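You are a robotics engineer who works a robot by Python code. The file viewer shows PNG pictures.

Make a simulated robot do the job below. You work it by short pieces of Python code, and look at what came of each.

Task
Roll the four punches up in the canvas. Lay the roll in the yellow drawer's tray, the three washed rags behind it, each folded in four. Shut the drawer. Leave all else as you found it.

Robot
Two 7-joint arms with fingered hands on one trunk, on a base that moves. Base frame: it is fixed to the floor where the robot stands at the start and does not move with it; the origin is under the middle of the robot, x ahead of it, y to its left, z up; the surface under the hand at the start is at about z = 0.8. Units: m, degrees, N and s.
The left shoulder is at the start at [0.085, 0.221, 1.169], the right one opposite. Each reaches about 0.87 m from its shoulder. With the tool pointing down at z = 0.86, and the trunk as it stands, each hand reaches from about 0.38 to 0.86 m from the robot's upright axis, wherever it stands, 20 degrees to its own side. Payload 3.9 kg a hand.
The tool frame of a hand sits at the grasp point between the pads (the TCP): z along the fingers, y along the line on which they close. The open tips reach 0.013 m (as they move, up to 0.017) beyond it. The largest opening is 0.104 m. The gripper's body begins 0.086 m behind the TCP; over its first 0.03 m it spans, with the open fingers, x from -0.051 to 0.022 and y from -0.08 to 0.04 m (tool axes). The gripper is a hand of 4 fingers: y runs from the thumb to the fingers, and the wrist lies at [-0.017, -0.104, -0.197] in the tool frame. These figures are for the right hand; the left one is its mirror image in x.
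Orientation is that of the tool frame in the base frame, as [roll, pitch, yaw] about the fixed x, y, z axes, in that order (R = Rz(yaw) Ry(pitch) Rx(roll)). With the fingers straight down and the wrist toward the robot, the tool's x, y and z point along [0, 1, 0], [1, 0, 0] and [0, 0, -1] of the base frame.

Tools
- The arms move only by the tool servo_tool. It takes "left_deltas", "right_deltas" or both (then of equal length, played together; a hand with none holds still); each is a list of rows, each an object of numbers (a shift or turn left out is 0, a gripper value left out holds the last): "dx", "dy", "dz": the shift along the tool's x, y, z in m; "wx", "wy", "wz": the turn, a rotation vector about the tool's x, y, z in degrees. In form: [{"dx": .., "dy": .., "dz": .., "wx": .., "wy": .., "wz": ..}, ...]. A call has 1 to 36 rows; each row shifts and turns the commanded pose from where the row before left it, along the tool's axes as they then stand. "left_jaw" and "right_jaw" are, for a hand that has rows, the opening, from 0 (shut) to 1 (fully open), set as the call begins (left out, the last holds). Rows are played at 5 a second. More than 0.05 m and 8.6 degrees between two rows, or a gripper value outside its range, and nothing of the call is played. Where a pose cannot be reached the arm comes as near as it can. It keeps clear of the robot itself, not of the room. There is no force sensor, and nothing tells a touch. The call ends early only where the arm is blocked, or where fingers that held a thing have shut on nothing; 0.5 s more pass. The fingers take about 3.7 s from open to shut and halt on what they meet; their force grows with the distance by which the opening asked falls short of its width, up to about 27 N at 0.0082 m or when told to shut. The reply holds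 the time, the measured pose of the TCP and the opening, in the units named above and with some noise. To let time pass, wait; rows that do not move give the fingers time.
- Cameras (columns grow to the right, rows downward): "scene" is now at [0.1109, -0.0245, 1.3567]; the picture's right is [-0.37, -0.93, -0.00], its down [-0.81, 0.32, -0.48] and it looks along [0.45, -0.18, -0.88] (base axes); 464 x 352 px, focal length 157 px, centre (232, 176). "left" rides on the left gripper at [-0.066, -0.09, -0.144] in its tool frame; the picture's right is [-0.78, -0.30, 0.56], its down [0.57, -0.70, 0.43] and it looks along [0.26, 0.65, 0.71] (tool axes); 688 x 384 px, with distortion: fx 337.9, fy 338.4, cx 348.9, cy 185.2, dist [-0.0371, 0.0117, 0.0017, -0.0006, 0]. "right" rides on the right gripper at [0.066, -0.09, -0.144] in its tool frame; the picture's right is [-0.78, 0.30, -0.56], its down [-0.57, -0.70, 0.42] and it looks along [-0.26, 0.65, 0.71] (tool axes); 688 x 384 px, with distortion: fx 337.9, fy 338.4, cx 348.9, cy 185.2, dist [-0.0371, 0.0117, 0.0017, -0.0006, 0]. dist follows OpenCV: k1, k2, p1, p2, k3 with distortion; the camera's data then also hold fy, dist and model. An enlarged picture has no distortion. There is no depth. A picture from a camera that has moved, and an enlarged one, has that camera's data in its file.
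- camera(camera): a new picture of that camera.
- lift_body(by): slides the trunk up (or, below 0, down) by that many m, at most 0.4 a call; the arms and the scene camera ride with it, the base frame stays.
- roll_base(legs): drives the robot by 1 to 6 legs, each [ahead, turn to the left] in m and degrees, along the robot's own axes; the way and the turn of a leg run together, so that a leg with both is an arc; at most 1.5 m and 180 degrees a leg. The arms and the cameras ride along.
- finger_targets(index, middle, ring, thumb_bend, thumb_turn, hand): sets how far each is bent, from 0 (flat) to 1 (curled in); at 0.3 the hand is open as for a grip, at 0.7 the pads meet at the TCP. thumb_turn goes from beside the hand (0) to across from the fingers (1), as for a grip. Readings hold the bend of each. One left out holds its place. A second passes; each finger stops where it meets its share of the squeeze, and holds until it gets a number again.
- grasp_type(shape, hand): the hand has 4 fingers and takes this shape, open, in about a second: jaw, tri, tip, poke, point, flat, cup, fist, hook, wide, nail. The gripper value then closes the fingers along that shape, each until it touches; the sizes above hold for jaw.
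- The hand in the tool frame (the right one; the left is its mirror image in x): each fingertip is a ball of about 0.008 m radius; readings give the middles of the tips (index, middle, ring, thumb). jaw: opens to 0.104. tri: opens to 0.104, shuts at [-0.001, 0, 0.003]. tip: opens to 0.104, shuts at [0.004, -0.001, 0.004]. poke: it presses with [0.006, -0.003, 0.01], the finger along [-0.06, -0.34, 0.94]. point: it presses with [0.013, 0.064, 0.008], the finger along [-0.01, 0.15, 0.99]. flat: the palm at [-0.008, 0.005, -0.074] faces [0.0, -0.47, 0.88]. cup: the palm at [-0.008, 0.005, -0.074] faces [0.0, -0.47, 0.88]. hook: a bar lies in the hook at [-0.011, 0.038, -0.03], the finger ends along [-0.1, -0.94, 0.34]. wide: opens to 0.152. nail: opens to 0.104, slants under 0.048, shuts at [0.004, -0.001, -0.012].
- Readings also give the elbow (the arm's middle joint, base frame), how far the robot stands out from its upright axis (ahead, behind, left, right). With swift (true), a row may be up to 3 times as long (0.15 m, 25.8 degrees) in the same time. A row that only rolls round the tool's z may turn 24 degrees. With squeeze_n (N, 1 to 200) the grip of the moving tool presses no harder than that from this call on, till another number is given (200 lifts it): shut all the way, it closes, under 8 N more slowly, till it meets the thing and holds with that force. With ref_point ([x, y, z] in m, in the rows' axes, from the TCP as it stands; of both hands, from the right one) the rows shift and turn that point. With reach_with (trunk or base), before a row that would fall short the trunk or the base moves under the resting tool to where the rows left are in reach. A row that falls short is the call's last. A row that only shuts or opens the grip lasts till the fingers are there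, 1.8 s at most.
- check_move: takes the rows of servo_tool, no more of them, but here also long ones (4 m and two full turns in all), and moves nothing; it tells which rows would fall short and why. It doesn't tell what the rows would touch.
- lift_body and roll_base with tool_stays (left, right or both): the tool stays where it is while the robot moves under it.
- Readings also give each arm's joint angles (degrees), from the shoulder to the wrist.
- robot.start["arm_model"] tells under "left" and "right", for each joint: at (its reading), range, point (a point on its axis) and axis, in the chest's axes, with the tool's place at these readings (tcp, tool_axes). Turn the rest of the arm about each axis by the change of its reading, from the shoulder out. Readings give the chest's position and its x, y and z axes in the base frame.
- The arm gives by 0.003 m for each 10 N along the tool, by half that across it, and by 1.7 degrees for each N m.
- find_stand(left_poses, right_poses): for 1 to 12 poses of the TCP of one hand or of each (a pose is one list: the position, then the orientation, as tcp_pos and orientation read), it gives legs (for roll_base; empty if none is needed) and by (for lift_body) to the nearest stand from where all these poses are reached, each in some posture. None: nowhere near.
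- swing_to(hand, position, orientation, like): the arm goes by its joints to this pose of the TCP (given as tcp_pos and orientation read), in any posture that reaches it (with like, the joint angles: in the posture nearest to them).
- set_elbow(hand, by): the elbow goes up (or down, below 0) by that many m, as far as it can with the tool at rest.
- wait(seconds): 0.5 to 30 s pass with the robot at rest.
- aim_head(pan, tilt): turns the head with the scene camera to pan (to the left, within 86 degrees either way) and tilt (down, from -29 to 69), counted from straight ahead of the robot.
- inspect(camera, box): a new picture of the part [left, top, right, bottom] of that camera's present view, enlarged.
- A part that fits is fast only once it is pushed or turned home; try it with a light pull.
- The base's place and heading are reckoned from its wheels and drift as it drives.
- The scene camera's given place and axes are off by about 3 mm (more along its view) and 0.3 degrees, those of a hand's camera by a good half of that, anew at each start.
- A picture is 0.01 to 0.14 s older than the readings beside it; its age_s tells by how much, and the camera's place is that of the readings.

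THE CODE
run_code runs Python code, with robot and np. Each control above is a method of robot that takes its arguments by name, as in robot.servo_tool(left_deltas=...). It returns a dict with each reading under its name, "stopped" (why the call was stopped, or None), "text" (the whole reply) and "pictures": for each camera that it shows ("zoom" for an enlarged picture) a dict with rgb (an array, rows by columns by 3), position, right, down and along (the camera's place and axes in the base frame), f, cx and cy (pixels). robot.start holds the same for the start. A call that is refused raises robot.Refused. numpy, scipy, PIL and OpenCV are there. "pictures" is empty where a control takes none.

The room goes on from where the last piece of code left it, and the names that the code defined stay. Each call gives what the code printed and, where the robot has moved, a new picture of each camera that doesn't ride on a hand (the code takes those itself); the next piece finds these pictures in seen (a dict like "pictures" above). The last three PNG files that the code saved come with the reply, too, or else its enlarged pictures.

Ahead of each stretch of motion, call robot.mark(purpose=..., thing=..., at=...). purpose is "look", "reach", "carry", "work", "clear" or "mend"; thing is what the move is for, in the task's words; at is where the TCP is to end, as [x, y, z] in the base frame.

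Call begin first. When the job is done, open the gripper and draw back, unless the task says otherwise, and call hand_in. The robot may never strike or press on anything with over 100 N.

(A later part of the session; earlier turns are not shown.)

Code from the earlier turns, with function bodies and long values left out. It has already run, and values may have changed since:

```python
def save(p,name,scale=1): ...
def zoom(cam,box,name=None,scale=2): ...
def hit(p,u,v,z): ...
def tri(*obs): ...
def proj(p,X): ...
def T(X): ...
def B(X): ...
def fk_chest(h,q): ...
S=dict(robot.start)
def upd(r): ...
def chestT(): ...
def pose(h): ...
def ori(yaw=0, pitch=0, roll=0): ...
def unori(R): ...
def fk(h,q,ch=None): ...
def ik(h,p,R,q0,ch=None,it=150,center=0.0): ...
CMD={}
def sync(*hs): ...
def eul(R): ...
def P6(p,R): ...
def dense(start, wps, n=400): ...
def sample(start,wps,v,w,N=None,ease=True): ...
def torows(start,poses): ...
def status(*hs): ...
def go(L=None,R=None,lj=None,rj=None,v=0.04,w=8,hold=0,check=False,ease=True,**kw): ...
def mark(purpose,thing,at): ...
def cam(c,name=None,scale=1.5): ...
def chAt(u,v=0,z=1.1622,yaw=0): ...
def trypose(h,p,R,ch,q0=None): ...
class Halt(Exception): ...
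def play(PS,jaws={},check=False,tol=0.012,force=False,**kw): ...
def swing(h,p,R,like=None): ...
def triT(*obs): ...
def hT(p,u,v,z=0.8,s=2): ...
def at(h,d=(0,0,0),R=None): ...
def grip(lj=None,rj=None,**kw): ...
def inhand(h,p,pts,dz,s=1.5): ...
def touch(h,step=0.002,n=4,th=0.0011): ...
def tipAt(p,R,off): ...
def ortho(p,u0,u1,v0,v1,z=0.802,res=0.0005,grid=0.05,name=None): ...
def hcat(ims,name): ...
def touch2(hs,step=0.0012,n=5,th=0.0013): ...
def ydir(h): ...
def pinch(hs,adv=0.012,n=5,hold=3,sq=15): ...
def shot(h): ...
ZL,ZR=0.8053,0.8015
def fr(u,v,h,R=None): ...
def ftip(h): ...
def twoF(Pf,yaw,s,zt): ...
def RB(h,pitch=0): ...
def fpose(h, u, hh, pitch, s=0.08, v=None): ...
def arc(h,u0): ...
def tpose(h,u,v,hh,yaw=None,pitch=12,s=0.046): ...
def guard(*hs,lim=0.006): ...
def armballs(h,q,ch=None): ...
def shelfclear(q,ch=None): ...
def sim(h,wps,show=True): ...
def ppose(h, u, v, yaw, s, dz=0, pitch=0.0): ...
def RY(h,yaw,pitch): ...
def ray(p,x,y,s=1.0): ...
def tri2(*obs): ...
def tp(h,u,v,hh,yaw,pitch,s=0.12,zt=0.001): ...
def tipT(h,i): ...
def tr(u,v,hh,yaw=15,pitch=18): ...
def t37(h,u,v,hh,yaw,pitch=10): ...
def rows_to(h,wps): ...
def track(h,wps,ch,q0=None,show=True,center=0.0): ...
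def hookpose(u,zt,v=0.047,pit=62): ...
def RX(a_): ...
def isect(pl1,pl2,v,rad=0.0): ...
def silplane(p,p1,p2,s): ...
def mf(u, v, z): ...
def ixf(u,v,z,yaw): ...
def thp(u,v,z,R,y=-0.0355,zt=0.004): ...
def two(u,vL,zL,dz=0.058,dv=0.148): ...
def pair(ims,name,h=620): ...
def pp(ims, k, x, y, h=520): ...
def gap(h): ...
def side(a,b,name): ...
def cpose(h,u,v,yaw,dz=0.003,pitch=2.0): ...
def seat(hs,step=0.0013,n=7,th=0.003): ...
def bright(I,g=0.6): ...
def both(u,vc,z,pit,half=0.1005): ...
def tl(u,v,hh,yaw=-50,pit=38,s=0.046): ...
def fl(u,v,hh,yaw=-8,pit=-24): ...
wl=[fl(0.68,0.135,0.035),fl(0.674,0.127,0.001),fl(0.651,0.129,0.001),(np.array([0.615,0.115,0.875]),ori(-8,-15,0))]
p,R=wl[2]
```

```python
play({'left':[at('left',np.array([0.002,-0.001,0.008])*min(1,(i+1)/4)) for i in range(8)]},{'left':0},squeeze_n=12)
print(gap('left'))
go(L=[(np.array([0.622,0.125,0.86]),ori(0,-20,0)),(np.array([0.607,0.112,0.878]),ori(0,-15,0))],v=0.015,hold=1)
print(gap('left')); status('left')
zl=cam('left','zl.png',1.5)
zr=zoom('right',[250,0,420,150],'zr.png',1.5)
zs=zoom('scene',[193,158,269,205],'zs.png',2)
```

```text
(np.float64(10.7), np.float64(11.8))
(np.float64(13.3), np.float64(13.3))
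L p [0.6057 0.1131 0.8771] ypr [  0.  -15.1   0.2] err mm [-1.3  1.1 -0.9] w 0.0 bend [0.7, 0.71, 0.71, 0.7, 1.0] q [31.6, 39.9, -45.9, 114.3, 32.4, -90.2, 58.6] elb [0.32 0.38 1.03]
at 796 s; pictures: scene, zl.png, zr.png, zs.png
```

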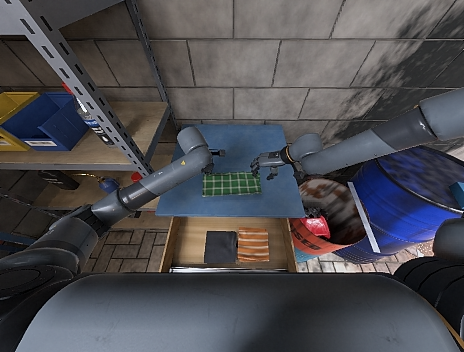

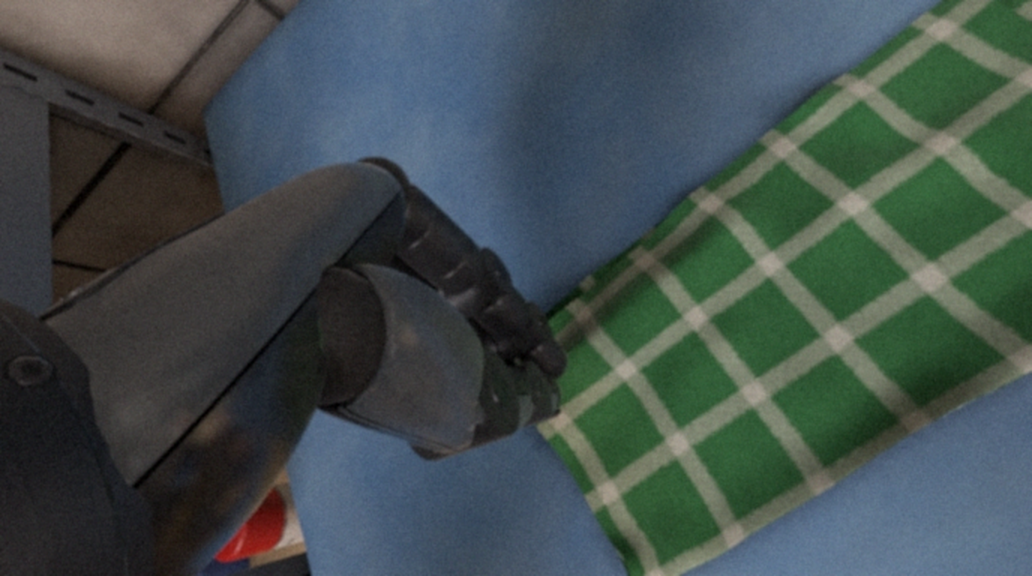

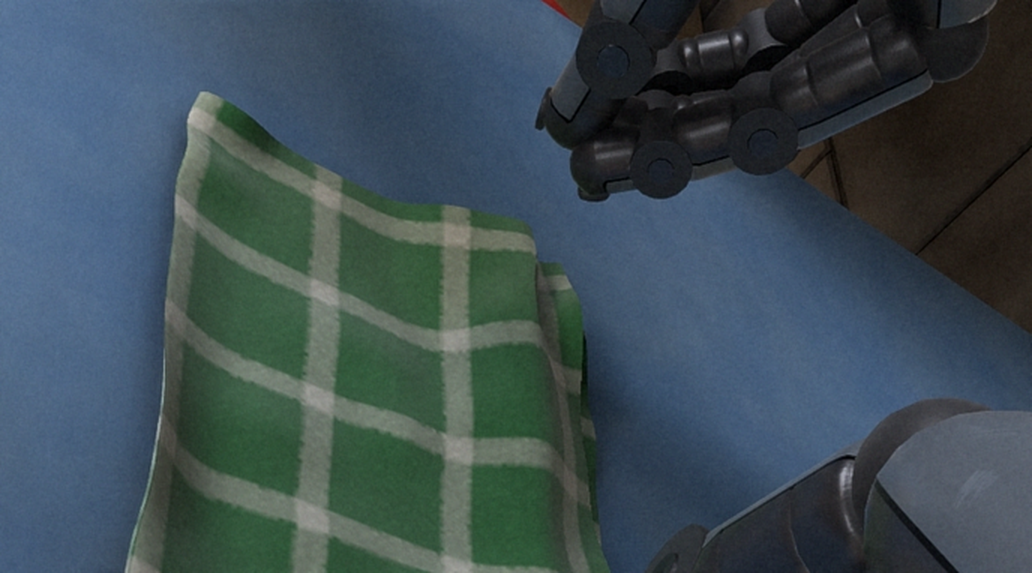

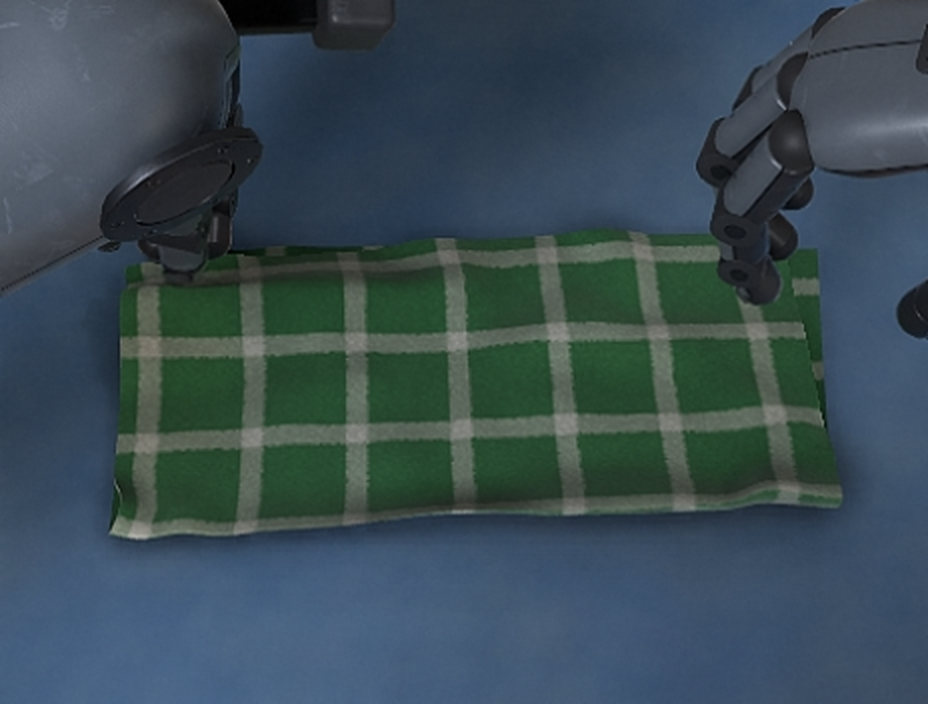

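```python
zr=zoom('right',[300,35,370,95],'zr.png',1.5)
zl=zoom('left',[340,150,500,350],'zl.png',1.5)
zs=zoom('scene',[198,168,222,186],'zs.png',1.5)
```

```text
at 797 s; pictures: zr.png, zl.png, zs.png
```

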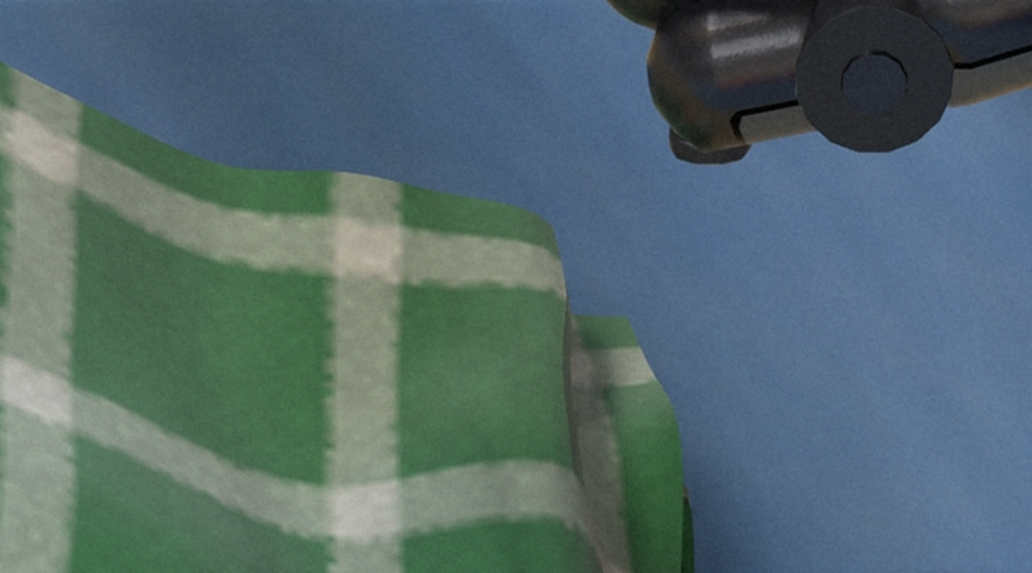

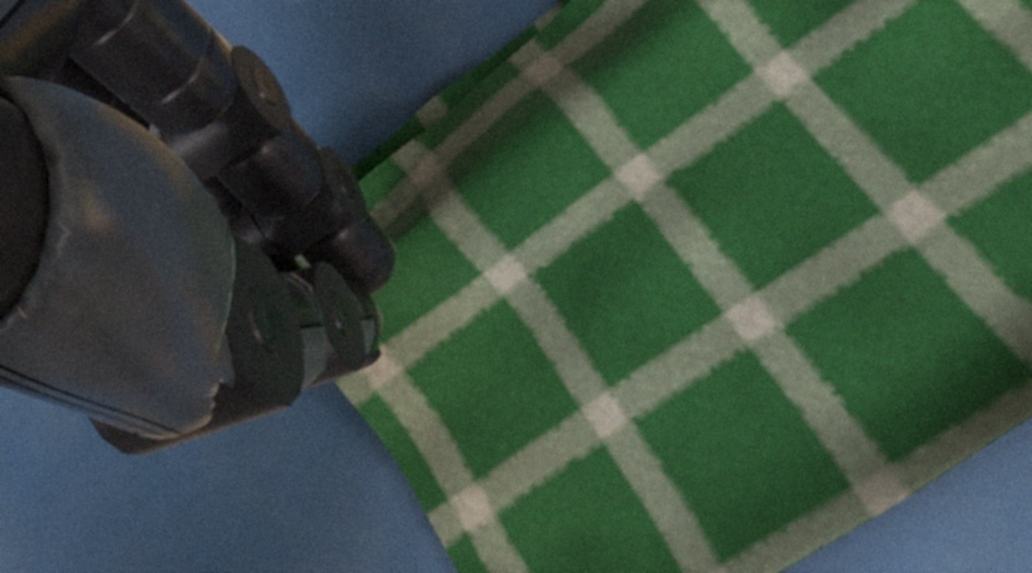

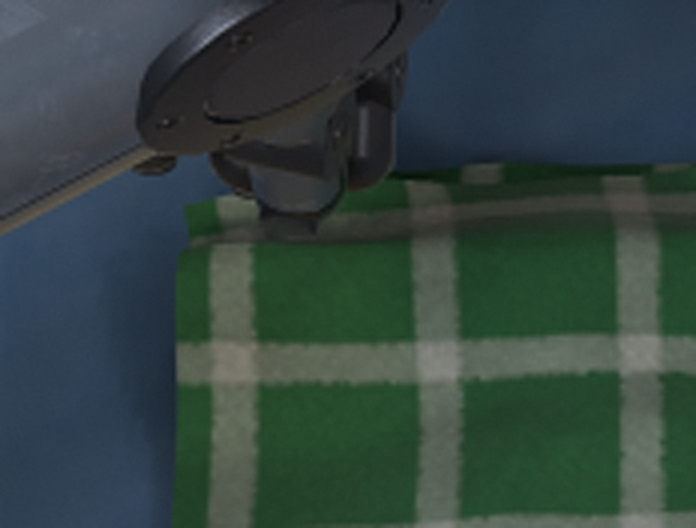

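```python
print('67',tri2((zr,366,250,1.5),(zl,378,368,1.5)),'66',tri2((zr,364,512,1.5),(zl,507,273,1.5)))
print('67s',tri2((zr,366,250,1.5),(zs,234,362,1.5)),'crest',tri2((zr,545,220,1.5),(zs,180,255,1.5)),'corner',tri2((zr,630,318,1.5),(zs,186,205,1.5)))
print('edge6',tri2((zr,366,176,1.5),(zl,346,391,1.5)))
print('57',tri2((zr,42,150,1.5),(zl,467,508,1.5)))
for p_ in[(432,100),(357,165),(545,15)]: print(hT(zl,*p_,0.804,1.5))
print(hT(zr,690,495,0.804,1.5))
```

```text
67 (array([0.5999, 0.1356, 0.8134]), np.float64(0.3)) 66 (array([0.6034, 0.0962, 0.8095]), np.float64(0.3))
67s (array([0.5954, 0.1293, 0.8159]), np.float64(2.6)) crest (array([0.6144, 0.1404, 0.824 ]), np.float64(2.6)) corner (array([0.631 , 0.1422, 0.8173]), np.float64(2.7))
edge6 (array([0.5984, 0.1449, 0.816 ]), np.float64(0.7))
57 (array([0.5629, 0.135 , 0.8046]), np.float64(0.3))
[0.654  0.0905 0.804 ]
[0.6512 0.1176 0.804 ]
[0.6551 0.0538 0.804 ]
[0.6526 0.1377 0.804 ]
at 797 s; pictures: none, as the robot has not moved
```

```python
mark('clear','green rag',(0.63,0.185,0.91))
go(L=[(np.array([0.63,0.185,0.91]),ori(-22,10,0))],lj=0.37,v=0.035,hold=1,squeeze_n=20)
zl=zoom('left',[420,170,560,310],'zl.png',1.5)
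zs=zoom('scene',[193,158,269,205],'zs.png',2)
I=ortho(zs,0.48,0.72,-0.16,0.18,z=0.806,res=0.0004,name='o.png')
```

```text
at 799 s; pictures: scene, zl.png, zs.png, o.png
```

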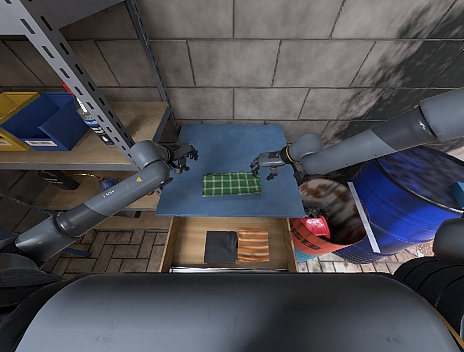

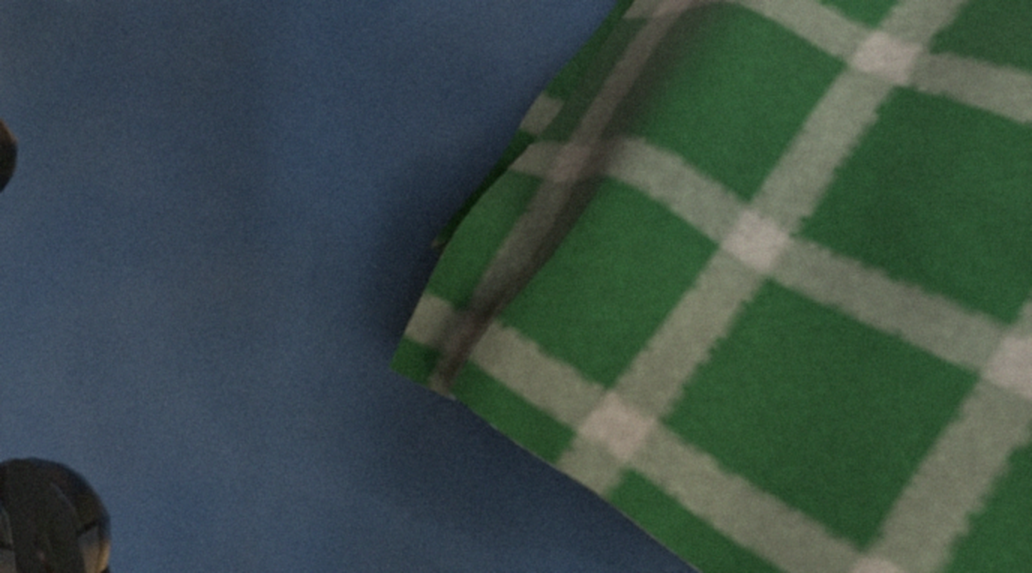

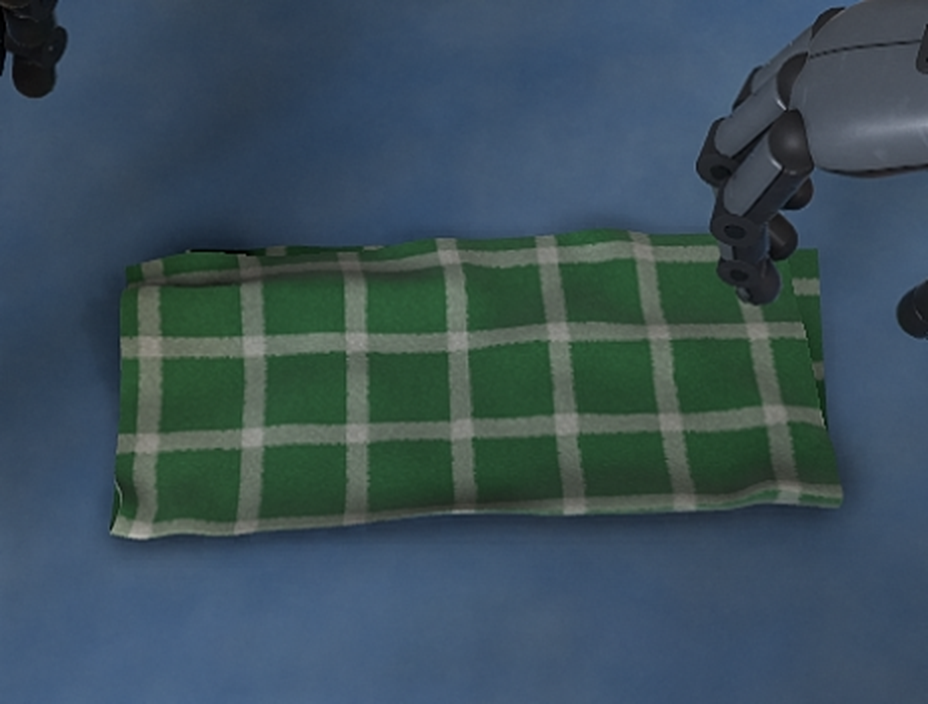

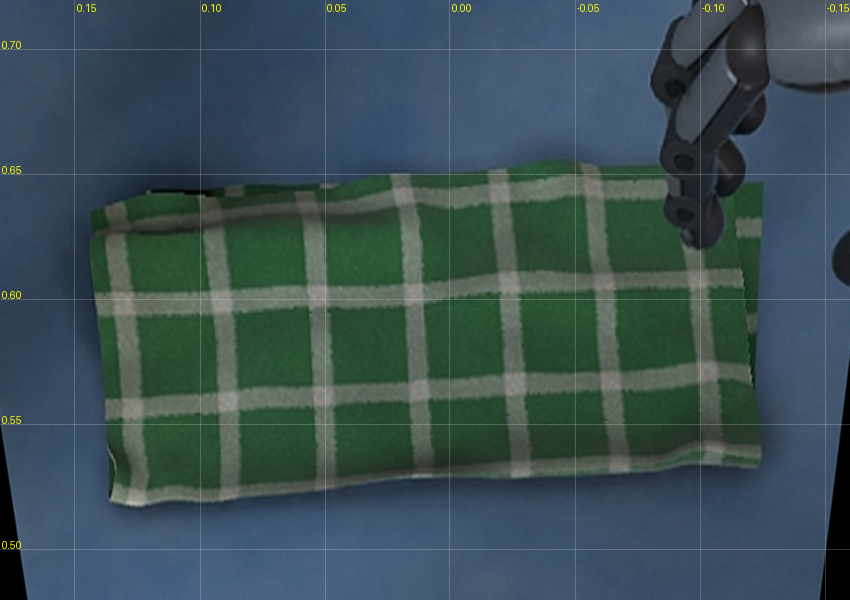

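```python
uc,vc=0.5975,0.012
mark('reach','green rag middle',(uc,vc,0.815))
go(R=[cpose('right',uc,vc-0.012,91,0.03,0.8),cpose('right',uc,vc,92,0.012,0.8)],v=0.03,hold=1)
status('right')
pr=cam('right','r.png',1.5)
I=ortho(pr,0.50,0.70,-0.14,0.16,z=0.806,res=0.0004,name='o.png')
print([np.round(tipT('right',i),4) for i in range(4)])
```

```text
R p [0.5981 0.0129 0.8258] ypr [91.6  0.7  0. ] err mm [ 0.6  0.9 -0.2] w 0.0381 bend [0.55, 0.55, 0.55, 0.56, 1.0] q [103.5, 31.7, -142.3, 93.8, 42.3, 22.5, 46.0] elb [ 0.46 -0.25  1.29]
[array([0.589 , 0.0395, 0.8227]), array([0.6078, 0.0402, 0.8221]), array([0.6284, 0.0412, 0.8262]), array([ 0.5992, -0.0155,  0.8224])]
at 801 s; pictures: scene, r.png, o.png
```

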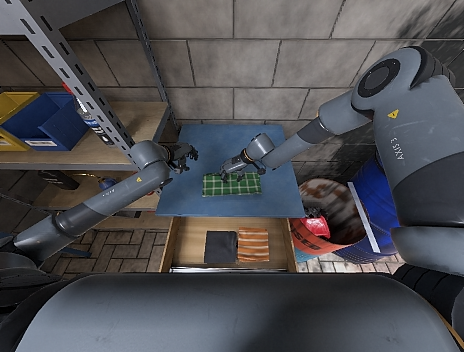

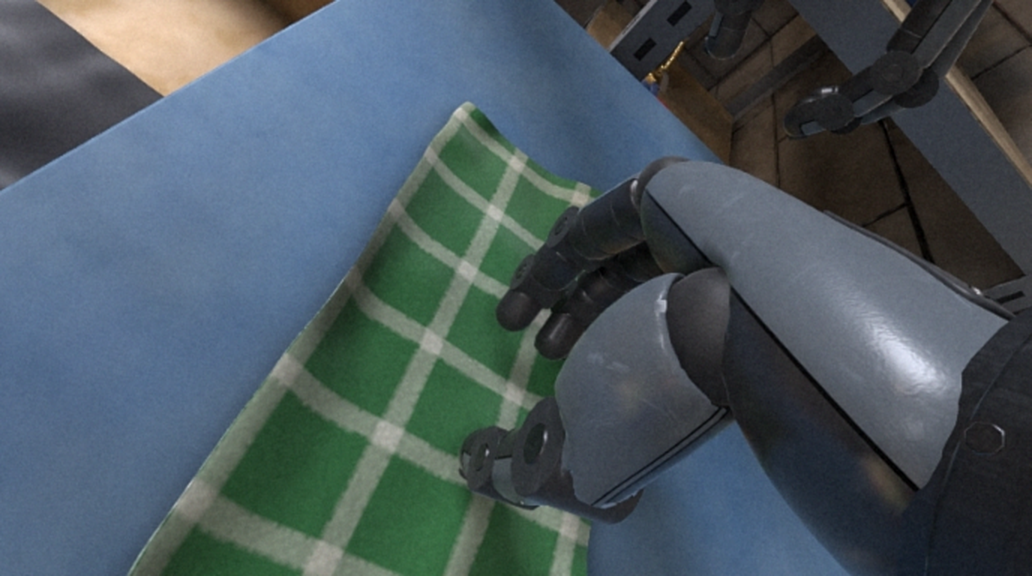

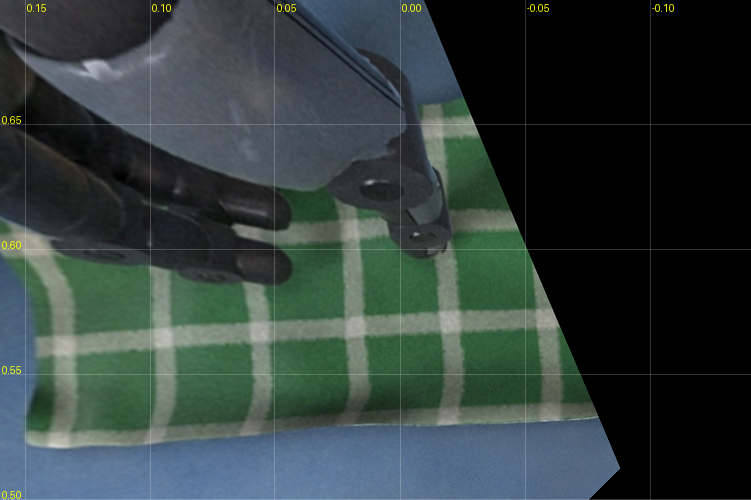

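```python
mark('work','green rag second fold',(0.594,0.013,0.815))
go(R=[cpose('right',0.594,0.0122,92,0.002,0.8)],v=0.012)
seat(['right'],th=0.003)
status('right')
pinch(['right'],adv=0.005,n=6,hold=3,sq=22)
print(gap('right')); status('right')
pr=cam('right','r.png',1.5)
zs=zoom('scene',[193,150,269,205],'zs.png',2)
```

```text
right z 0.8150 cmd 0.8113 [0.55, 0.55, 0.55, 0.55, 1.0]
R p [0.5952 0.0133 0.815 ] ypr [91.6  0.6 -0.1] err mm [1.2 1.1 3.7] w 0.0389 bend [0.55, 0.55, 0.55, 0.55, 1.0] q [101.7, 31.4, -141.5, 93.2, 42.3, 21.5, 45.0] elb [ 0.46 -0.25  1.28]
(np.float64(19.6), np.float64(19.5))
R p [0.5952 0.0169 0.8153] ypr [92.   1.  -0.4] err mm [ 1.3 -0.3  4. ] w 0.0 bend [0.71, 0.72, 0.72, 0.65, 1.0] q [101.4, 31.1, -141.2, 92.9, 42.2, 21.6, 44.8] elb [ 0.46 -0.25  1.28]
at 806 s; pictures: scene, r.png, zs.png
```

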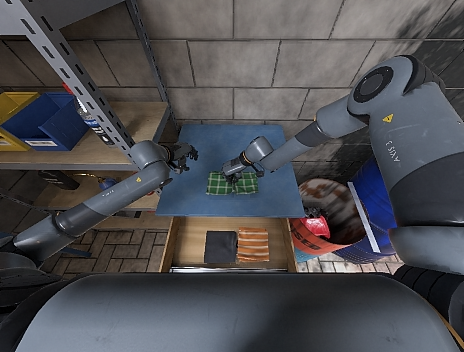

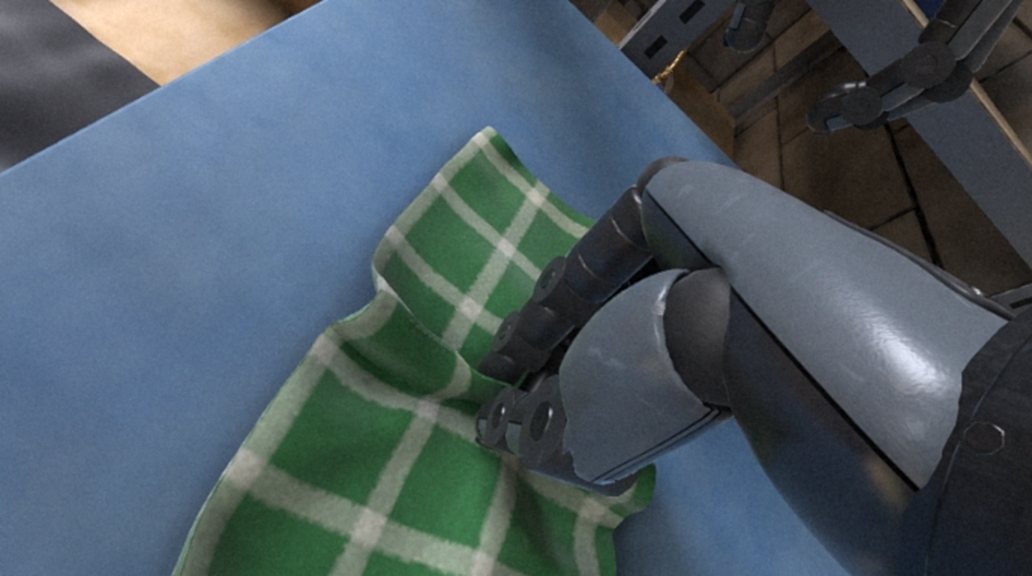

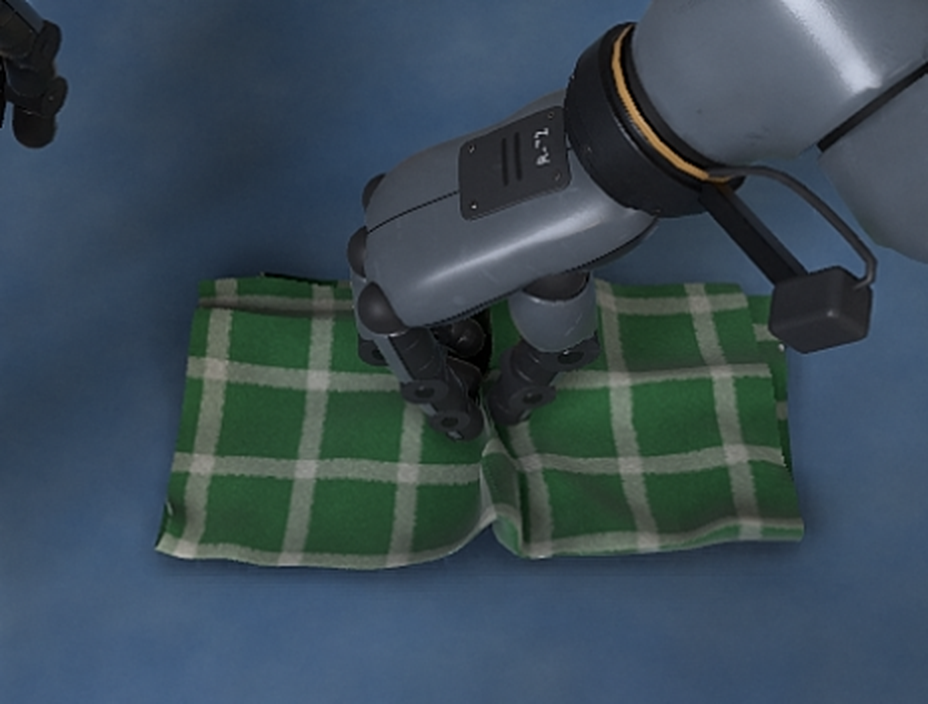

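```python
mark('carry','green rag',(0.595,0.017,0.95))
r=upd(robot.lift_body(by=0.135)); sync(); status(); print(gap('right'))
pl=cam('left','l.png',1.5)
zs=zoom('scene',[200,150,270,210],'zs.png',2)
pr=cam('right','r.png',1.0)
wp=[(np.array([0.53,0.03,0.968]),ori(90,8,0)),(np.array([0.44,0.09,0.968]),ori(90,16,0)),(np.array([0.365,0.19,0.955]),ori(90,24,0)),(np.array([0.35,0.275,0.935]),ori(90,28,0)),(np.array([0.35,0.333,0.92]),ori(90,30,0)),(np.array([0.35,0.333,0.83]),ori(90,30,0))]
track('right',wp,chestT(),center=0.01)
go(R=wp,check=True)
```

```text
L p [0.629  0.1862 1.0429] ypr [-22.1  10.   -0.1] err mm [0. 0. 0.] w 0.0383 bend [0.55, 0.56, 0.55, 0.54, 1.0] q [13.8, 60.0, -34.8, 124.9, 29.6, -51.4, 37.1] elb [0.23 0.46 1.2 ]
R p [0.5949 0.018  0.9455] ypr [92.1  1.1 -0.2] err mm [0. 0. 0.] w 0.0 bend [0.71, 0.71, 0.72, 0.66, 1.0] q [101.0, 30.7, -141.2, 92.6, 43.2, 21.5, 43.9] elb [ 0.46 -0.25  1.41]
(np.float64(18.5), np.float64(19.7))
r [0.53 0.03 0.97] err 0.000 q [  91.   47. -127.  110.   35.    8.   39.] elb [ 0.44 -0.33  1.39] wr [ 0.55 -0.1   1.15] 
r [0.44 0.09 0.97] err 0.000 q [  65.   50. -105.  120.   26.   -9.   33.] elb [ 0.41 -0.37  1.28] wr [ 0.46 -0.06  1.13] 
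r [0.36 0.19 0.96] err 0.000 q [ 42.  33. -93. 115.  14. -19.  28.] elb [ 0.36 -0.33  1.16] wr [0.38 0.01 1.09] 
r [0.35 0.28 0.94] err 0.000 q [ 36.  16. -90.  99.  12. -18.  24.] elb [ 0.33 -0.25  1.11] wr [0.37 0.09 1.06] 
r [0.35 0.33 0.92] err 0.000 q [ 34.   4. -90.  85.  14. -14.  21.] elb [ 0.32 -0.2   1.1 ] wr [0.37 0.14 1.04] 
r [0.35 0.33 0.83] err 0.000 q [ 29.  -3. -93.  65.  17.   0.  14.] elb [ 0.29 -0.17  1.09] wr [0.37 0.14 0.95] 
15 rows: ok
at 810 s; pictures: scene, l.png, zs.png, r.png
```

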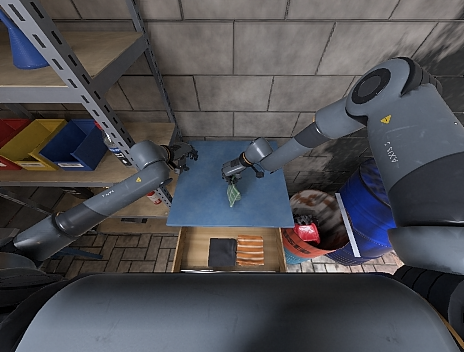

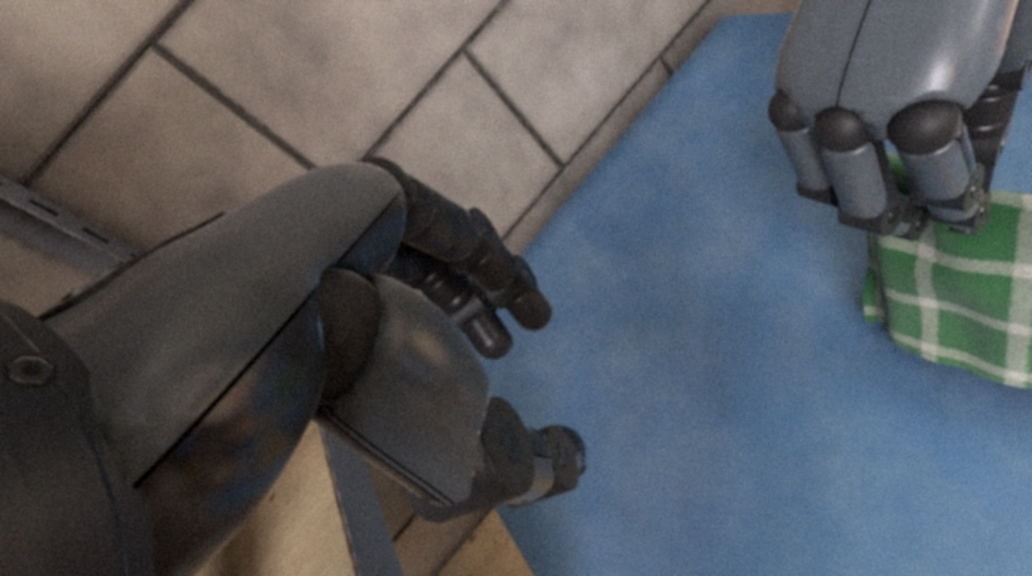

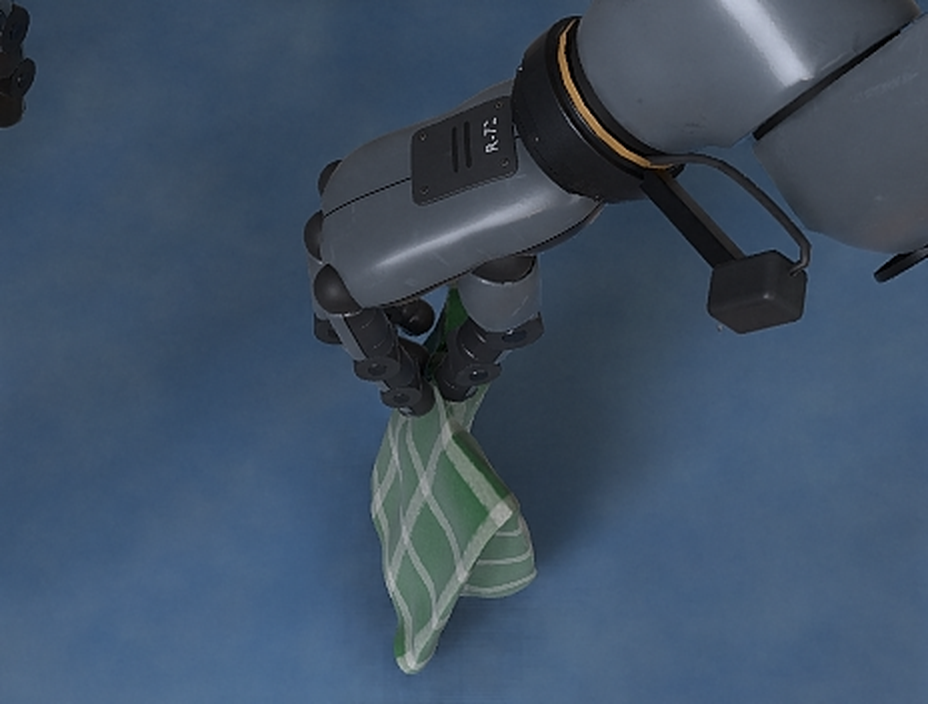

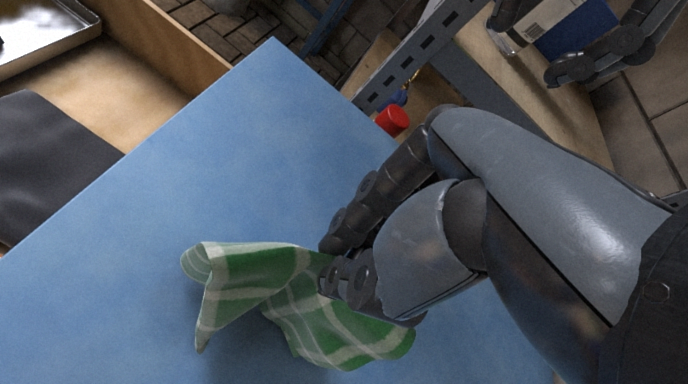

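```python
zr=zoom('right',[150,210,440,384],'zr.png',1.5)
zl=zoom('left',[520,80,688,290],'zl.png',1.5)
print(tri2((pr,200,350,1),(zs,503,512,2)),tri2((pr,185,260,1),(zs,412,672,2)))
print(tri2((pr,200,350,1),(zs,535,575,2)),tri2((pr,205,245,1),(zs,503,512,2)),tri2((pr,205,245,1),(zs,412,672,2)))
```

```text
(array([ 0.5748, -0.0304,  0.8594]), np.float64(8.0)) (array([0.5311, 0.0166, 0.8087]), np.float64(2.9))
(array([ 0.5745, -0.0348,  0.8182]), np.float64(5.3)) (array([ 0.5344, -0.0193,  0.9443]), np.float64(1.5)) (array([0.5305, 0.0218, 0.8252]), np.float64(11.1))
at 811 s; pictures: zr.png, zl.png
```

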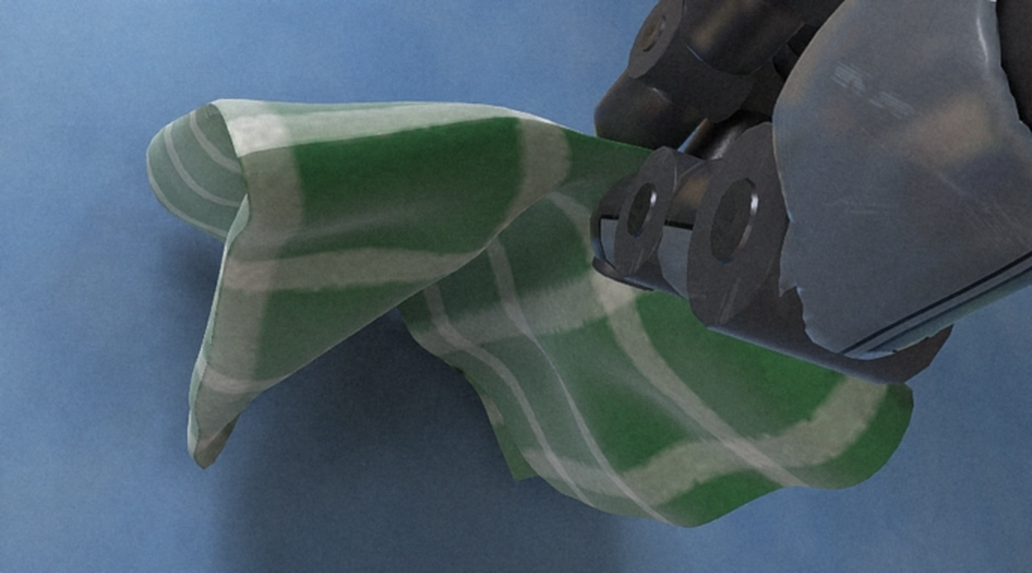

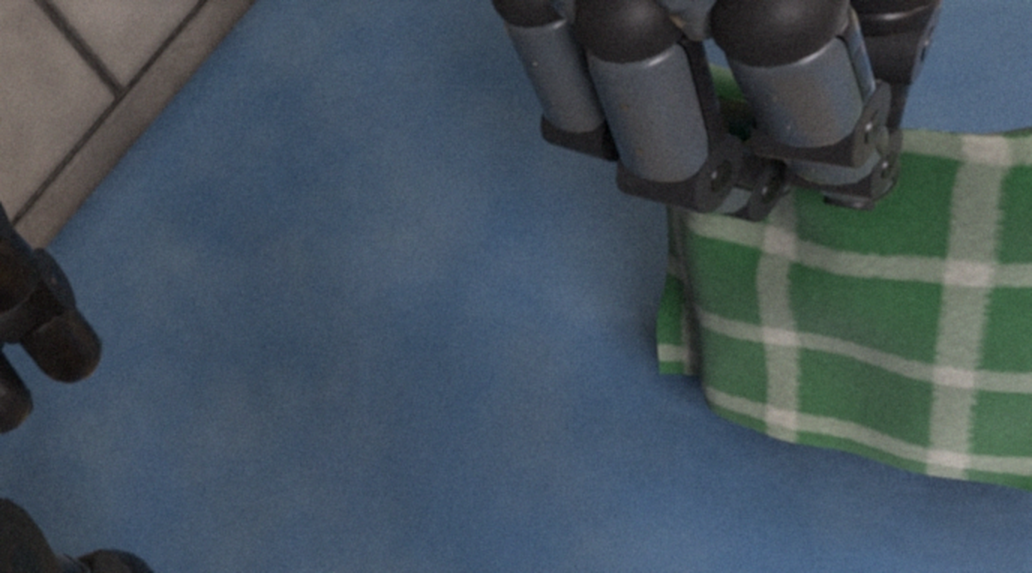

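```python
mark('carry','green rag',(0.35,0.333,0.83))
wp=[(np.array([0.53,0.03,0.968]),ori(90,8,0)),(np.array([0.44,0.09,0.968]),ori(90,16,0)),(np.array([0.365,0.19,0.955]),ori(90,24,0)),(np.array([0.35,0.275,0.935]),ori(90,28,0)),(np.array([0.35,0.332,0.915]),ori(90,30,0)),(np.array([0.35,0.335,0.83]),ori(90,30,0))]
go(R=wp,v=0.035,hold=1)
status('right'); print(gap('right'))
zs=zoom('scene',[150,205,230,275],'zs.png',2)
pr=cam('right','r.png',1.5)
```

```text
R p [0.3506 0.3345 0.8298] ypr [89.5 30.   0.3] err mm [ 0.6 -0.5 -0.2] w 0.0 bend [0.71, 0.71, 0.72, 0.66, 1.0] q [29.3, -3.3, -92.7, 63.1, 11.4, 1.1, 19.5] elb [ 0.29 -0.16  1.09]
(np.float64(17.6), np.float64(18.8))
at 815 s; pictures: scene, zs.png, r.png
```

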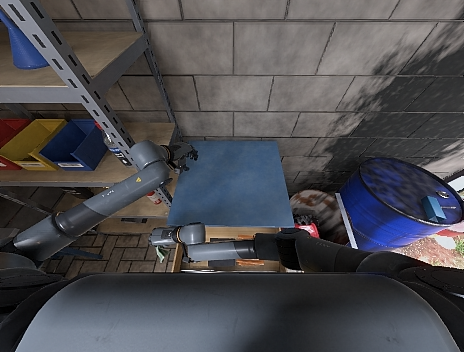

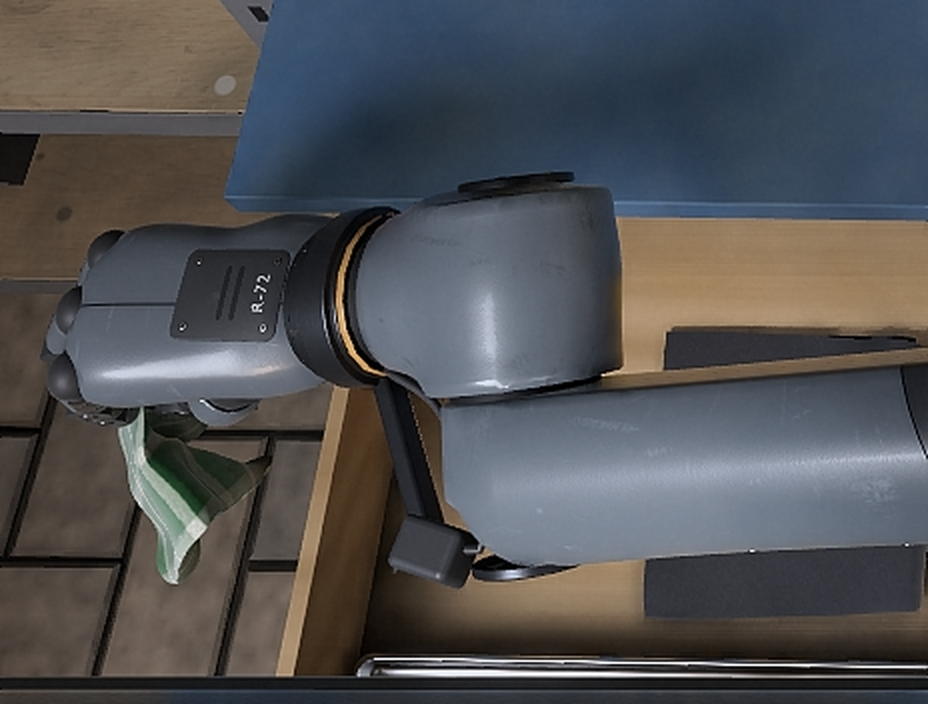

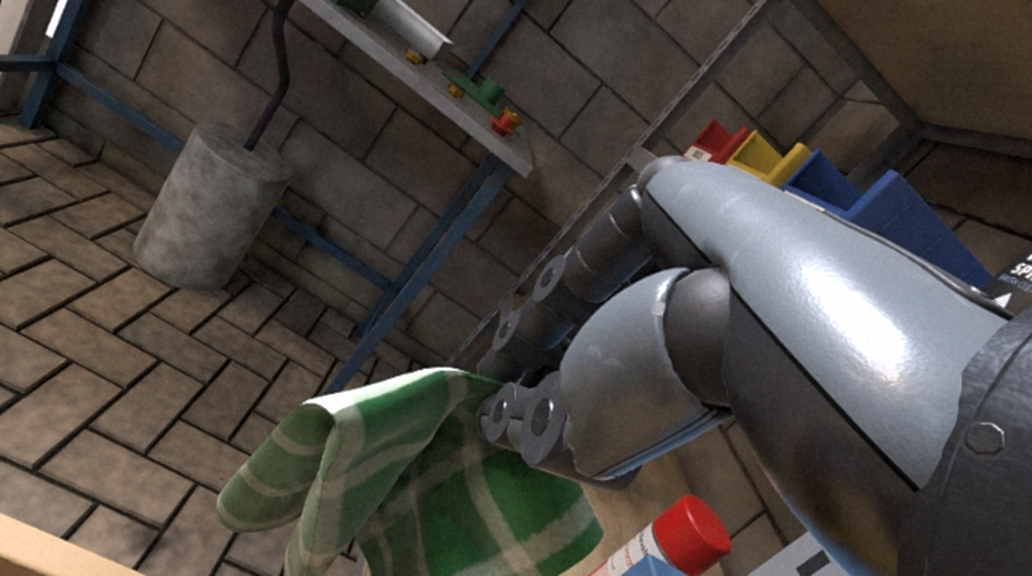

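```python
mark('carry','green rag',(0.35,0.14,0.711))
wp=[(np.array([0.352,0.30,0.812]),ori(90,27,0)),(np.array([0.35,0.262,0.805]),ori(90,25,0)),(np.array([0.35,0.225,0.796]),ori(90,22,0)),(np.array([0.35,0.205,0.782]),ori(90,20,0))]
go(R=wp,v=0.018,hold=1)
status('right'); print(gap('right'))
zs=zoom('scene',[160,215,230,275],'zs.png',2)
pr=cam('right','r.png',1.5)
```

```text
R p [0.3502 0.2049 0.7821] ypr [89.5 19.6  0.4] err mm [ 0.2 -0.1  0.1] w 0.0 bend [0.71, 0.71, 0.72, 0.66, 1.0] q [29.9, 16.5, -96.8, 80.7, 9.6, -5.7, 21.9] elb [ 0.31 -0.26  1.1 ]
(np.float64(17.6), np.float64(18.8))
at 818 s; pictures: scene, zs.png, r.png
```

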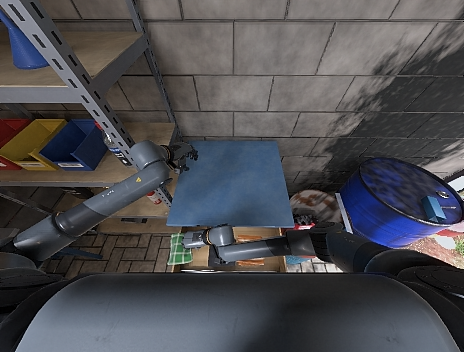

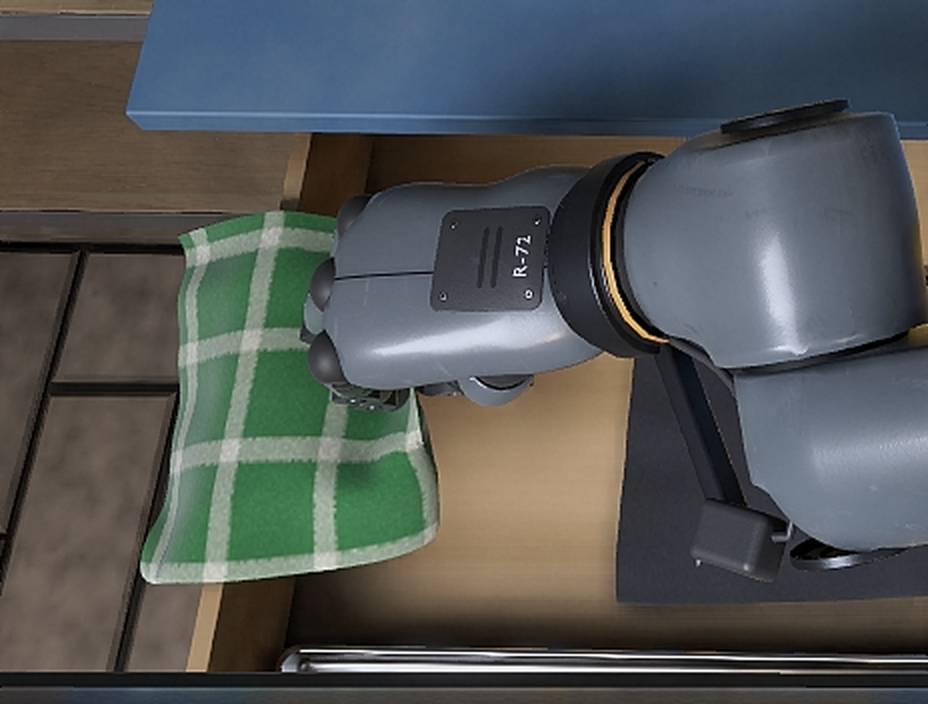

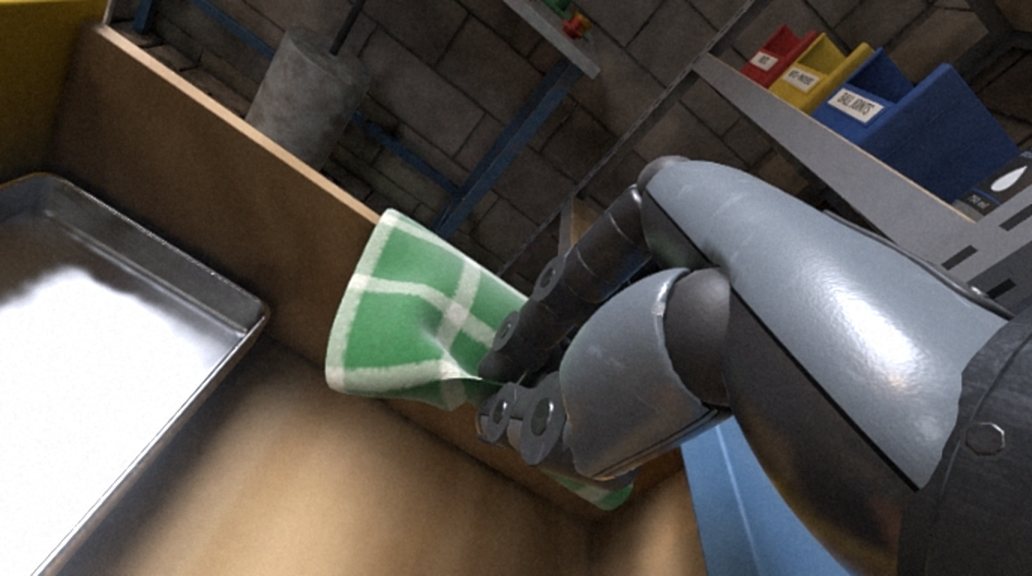

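```python
wp=[(np.array([0.35,0.178,0.755]),ori(90,18,0)),(np.array([0.35,0.156,0.728]),ori(90,14,0)),(np.array([0.35,0.142,0.714]),ori(90,10,0))]
go(R=wp,v=0.014,hold=1)
status('right'); print(gap('right'))
zs=zoom('scene',[165,215,235,275],'zs.png',2)
pr=cam('right','r.png',1.5)
```

```text
R p [0.3498 0.1413 0.7138] ypr [89.9  9.9  0.1] err mm [-0.2 -0.7 -0.2] w 0.0 bend [0.71, 0.71, 0.72, 0.66, 1.0] q [30.6, 17.9, -102.0, 74.7, 11.4, -6.5, 21.6] elb [ 0.31 -0.27  1.1 ]
(np.float64(17.6), np.float64(18.8))
at 820 s; pictures: scene, zs.png, r.png
```

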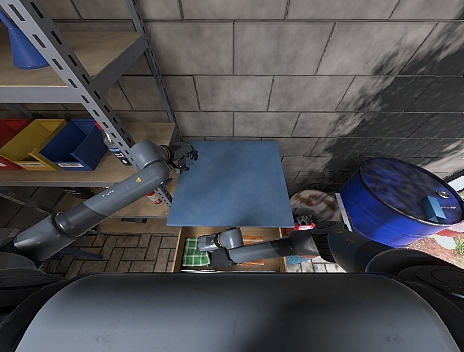

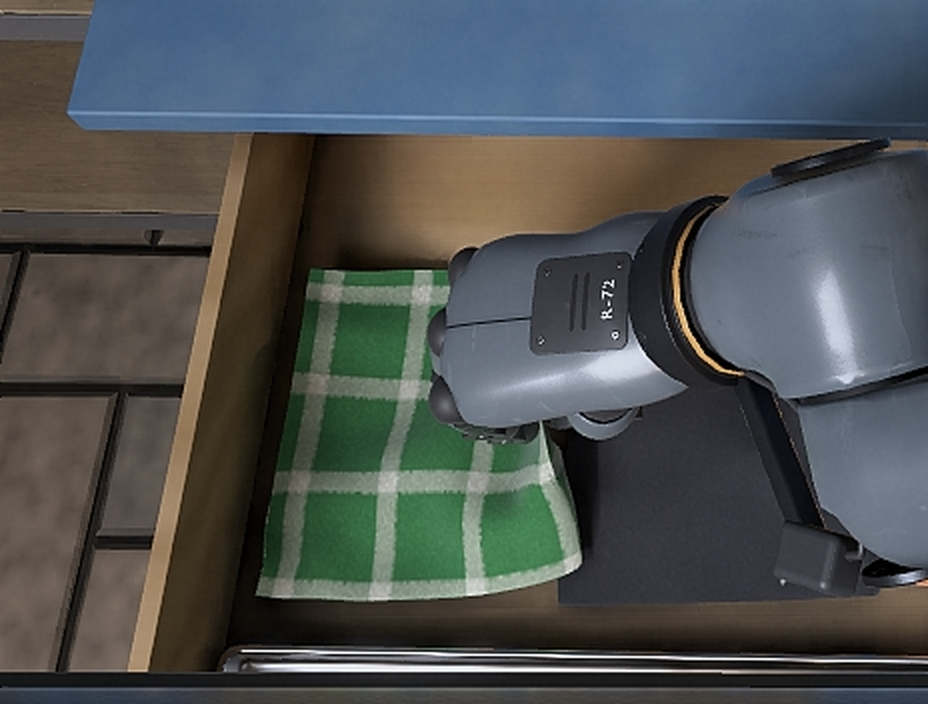

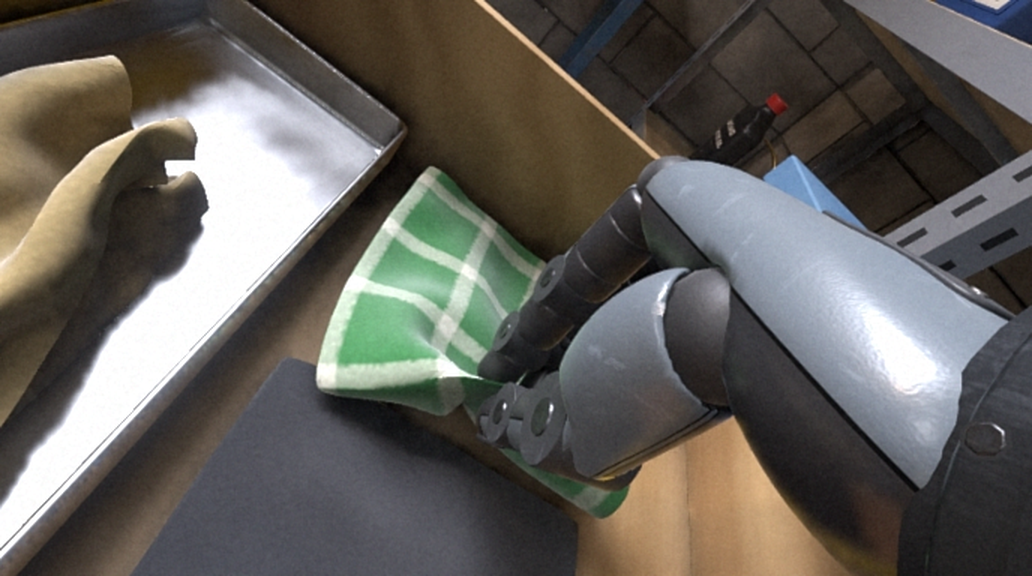

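```python
mark('clear','green rag',(0.385,-0.17,0.88))
play({'right':[at('right',np.array([0,-0.0006,-0.0006])*min(i+1,3)) for i in range(6)]},{'right':0.25})
p=CMD['right'][0]
go(R=[(p+np.array([0,-0.003,0.04]),ori(90,10,0)),(np.array([0.36,0.04,0.81]),ori(88,10,0))],v=0.03,hold=1)
pr=cam('right','r.png',1.5)
go(R=[(np.array([0.385,-0.17,0.88]),ori(75,10,0))],v=0.04,hold=1)
status()
z=zoom('scene',[175,215,285,275],'dr.png',2)
pr2=cam('right','r2.png',1.5)
```

```text
L p [0.6284 0.1862 1.0439] ypr [-22.1  10.   -0.1] err mm [-0.5 -0.   1. ] w 0.0383 bend [0.55, 0.56, 0.55, 0.54, 1.0] q [13.8, 60.1, -34.7, 125.0, 29.6, -51.4, 37.1] elb [0.23 0.47 1.2 ]
R p [ 0.384  -0.1699  0.8825] ypr [75.1  9.9 -0. ] err mm [-1.   0.1  2.5] w 0.0246 bend [0.6, 0.6, 0.6, 0.61, 1.0] q [25.7, 86.0, -91.9, 123.6, 4.6, 6.2, 27.7] elb [ 0.22 -0.5   1.31]
at 826 s; pictures: scene, r.png, dr.png, r2.png
```

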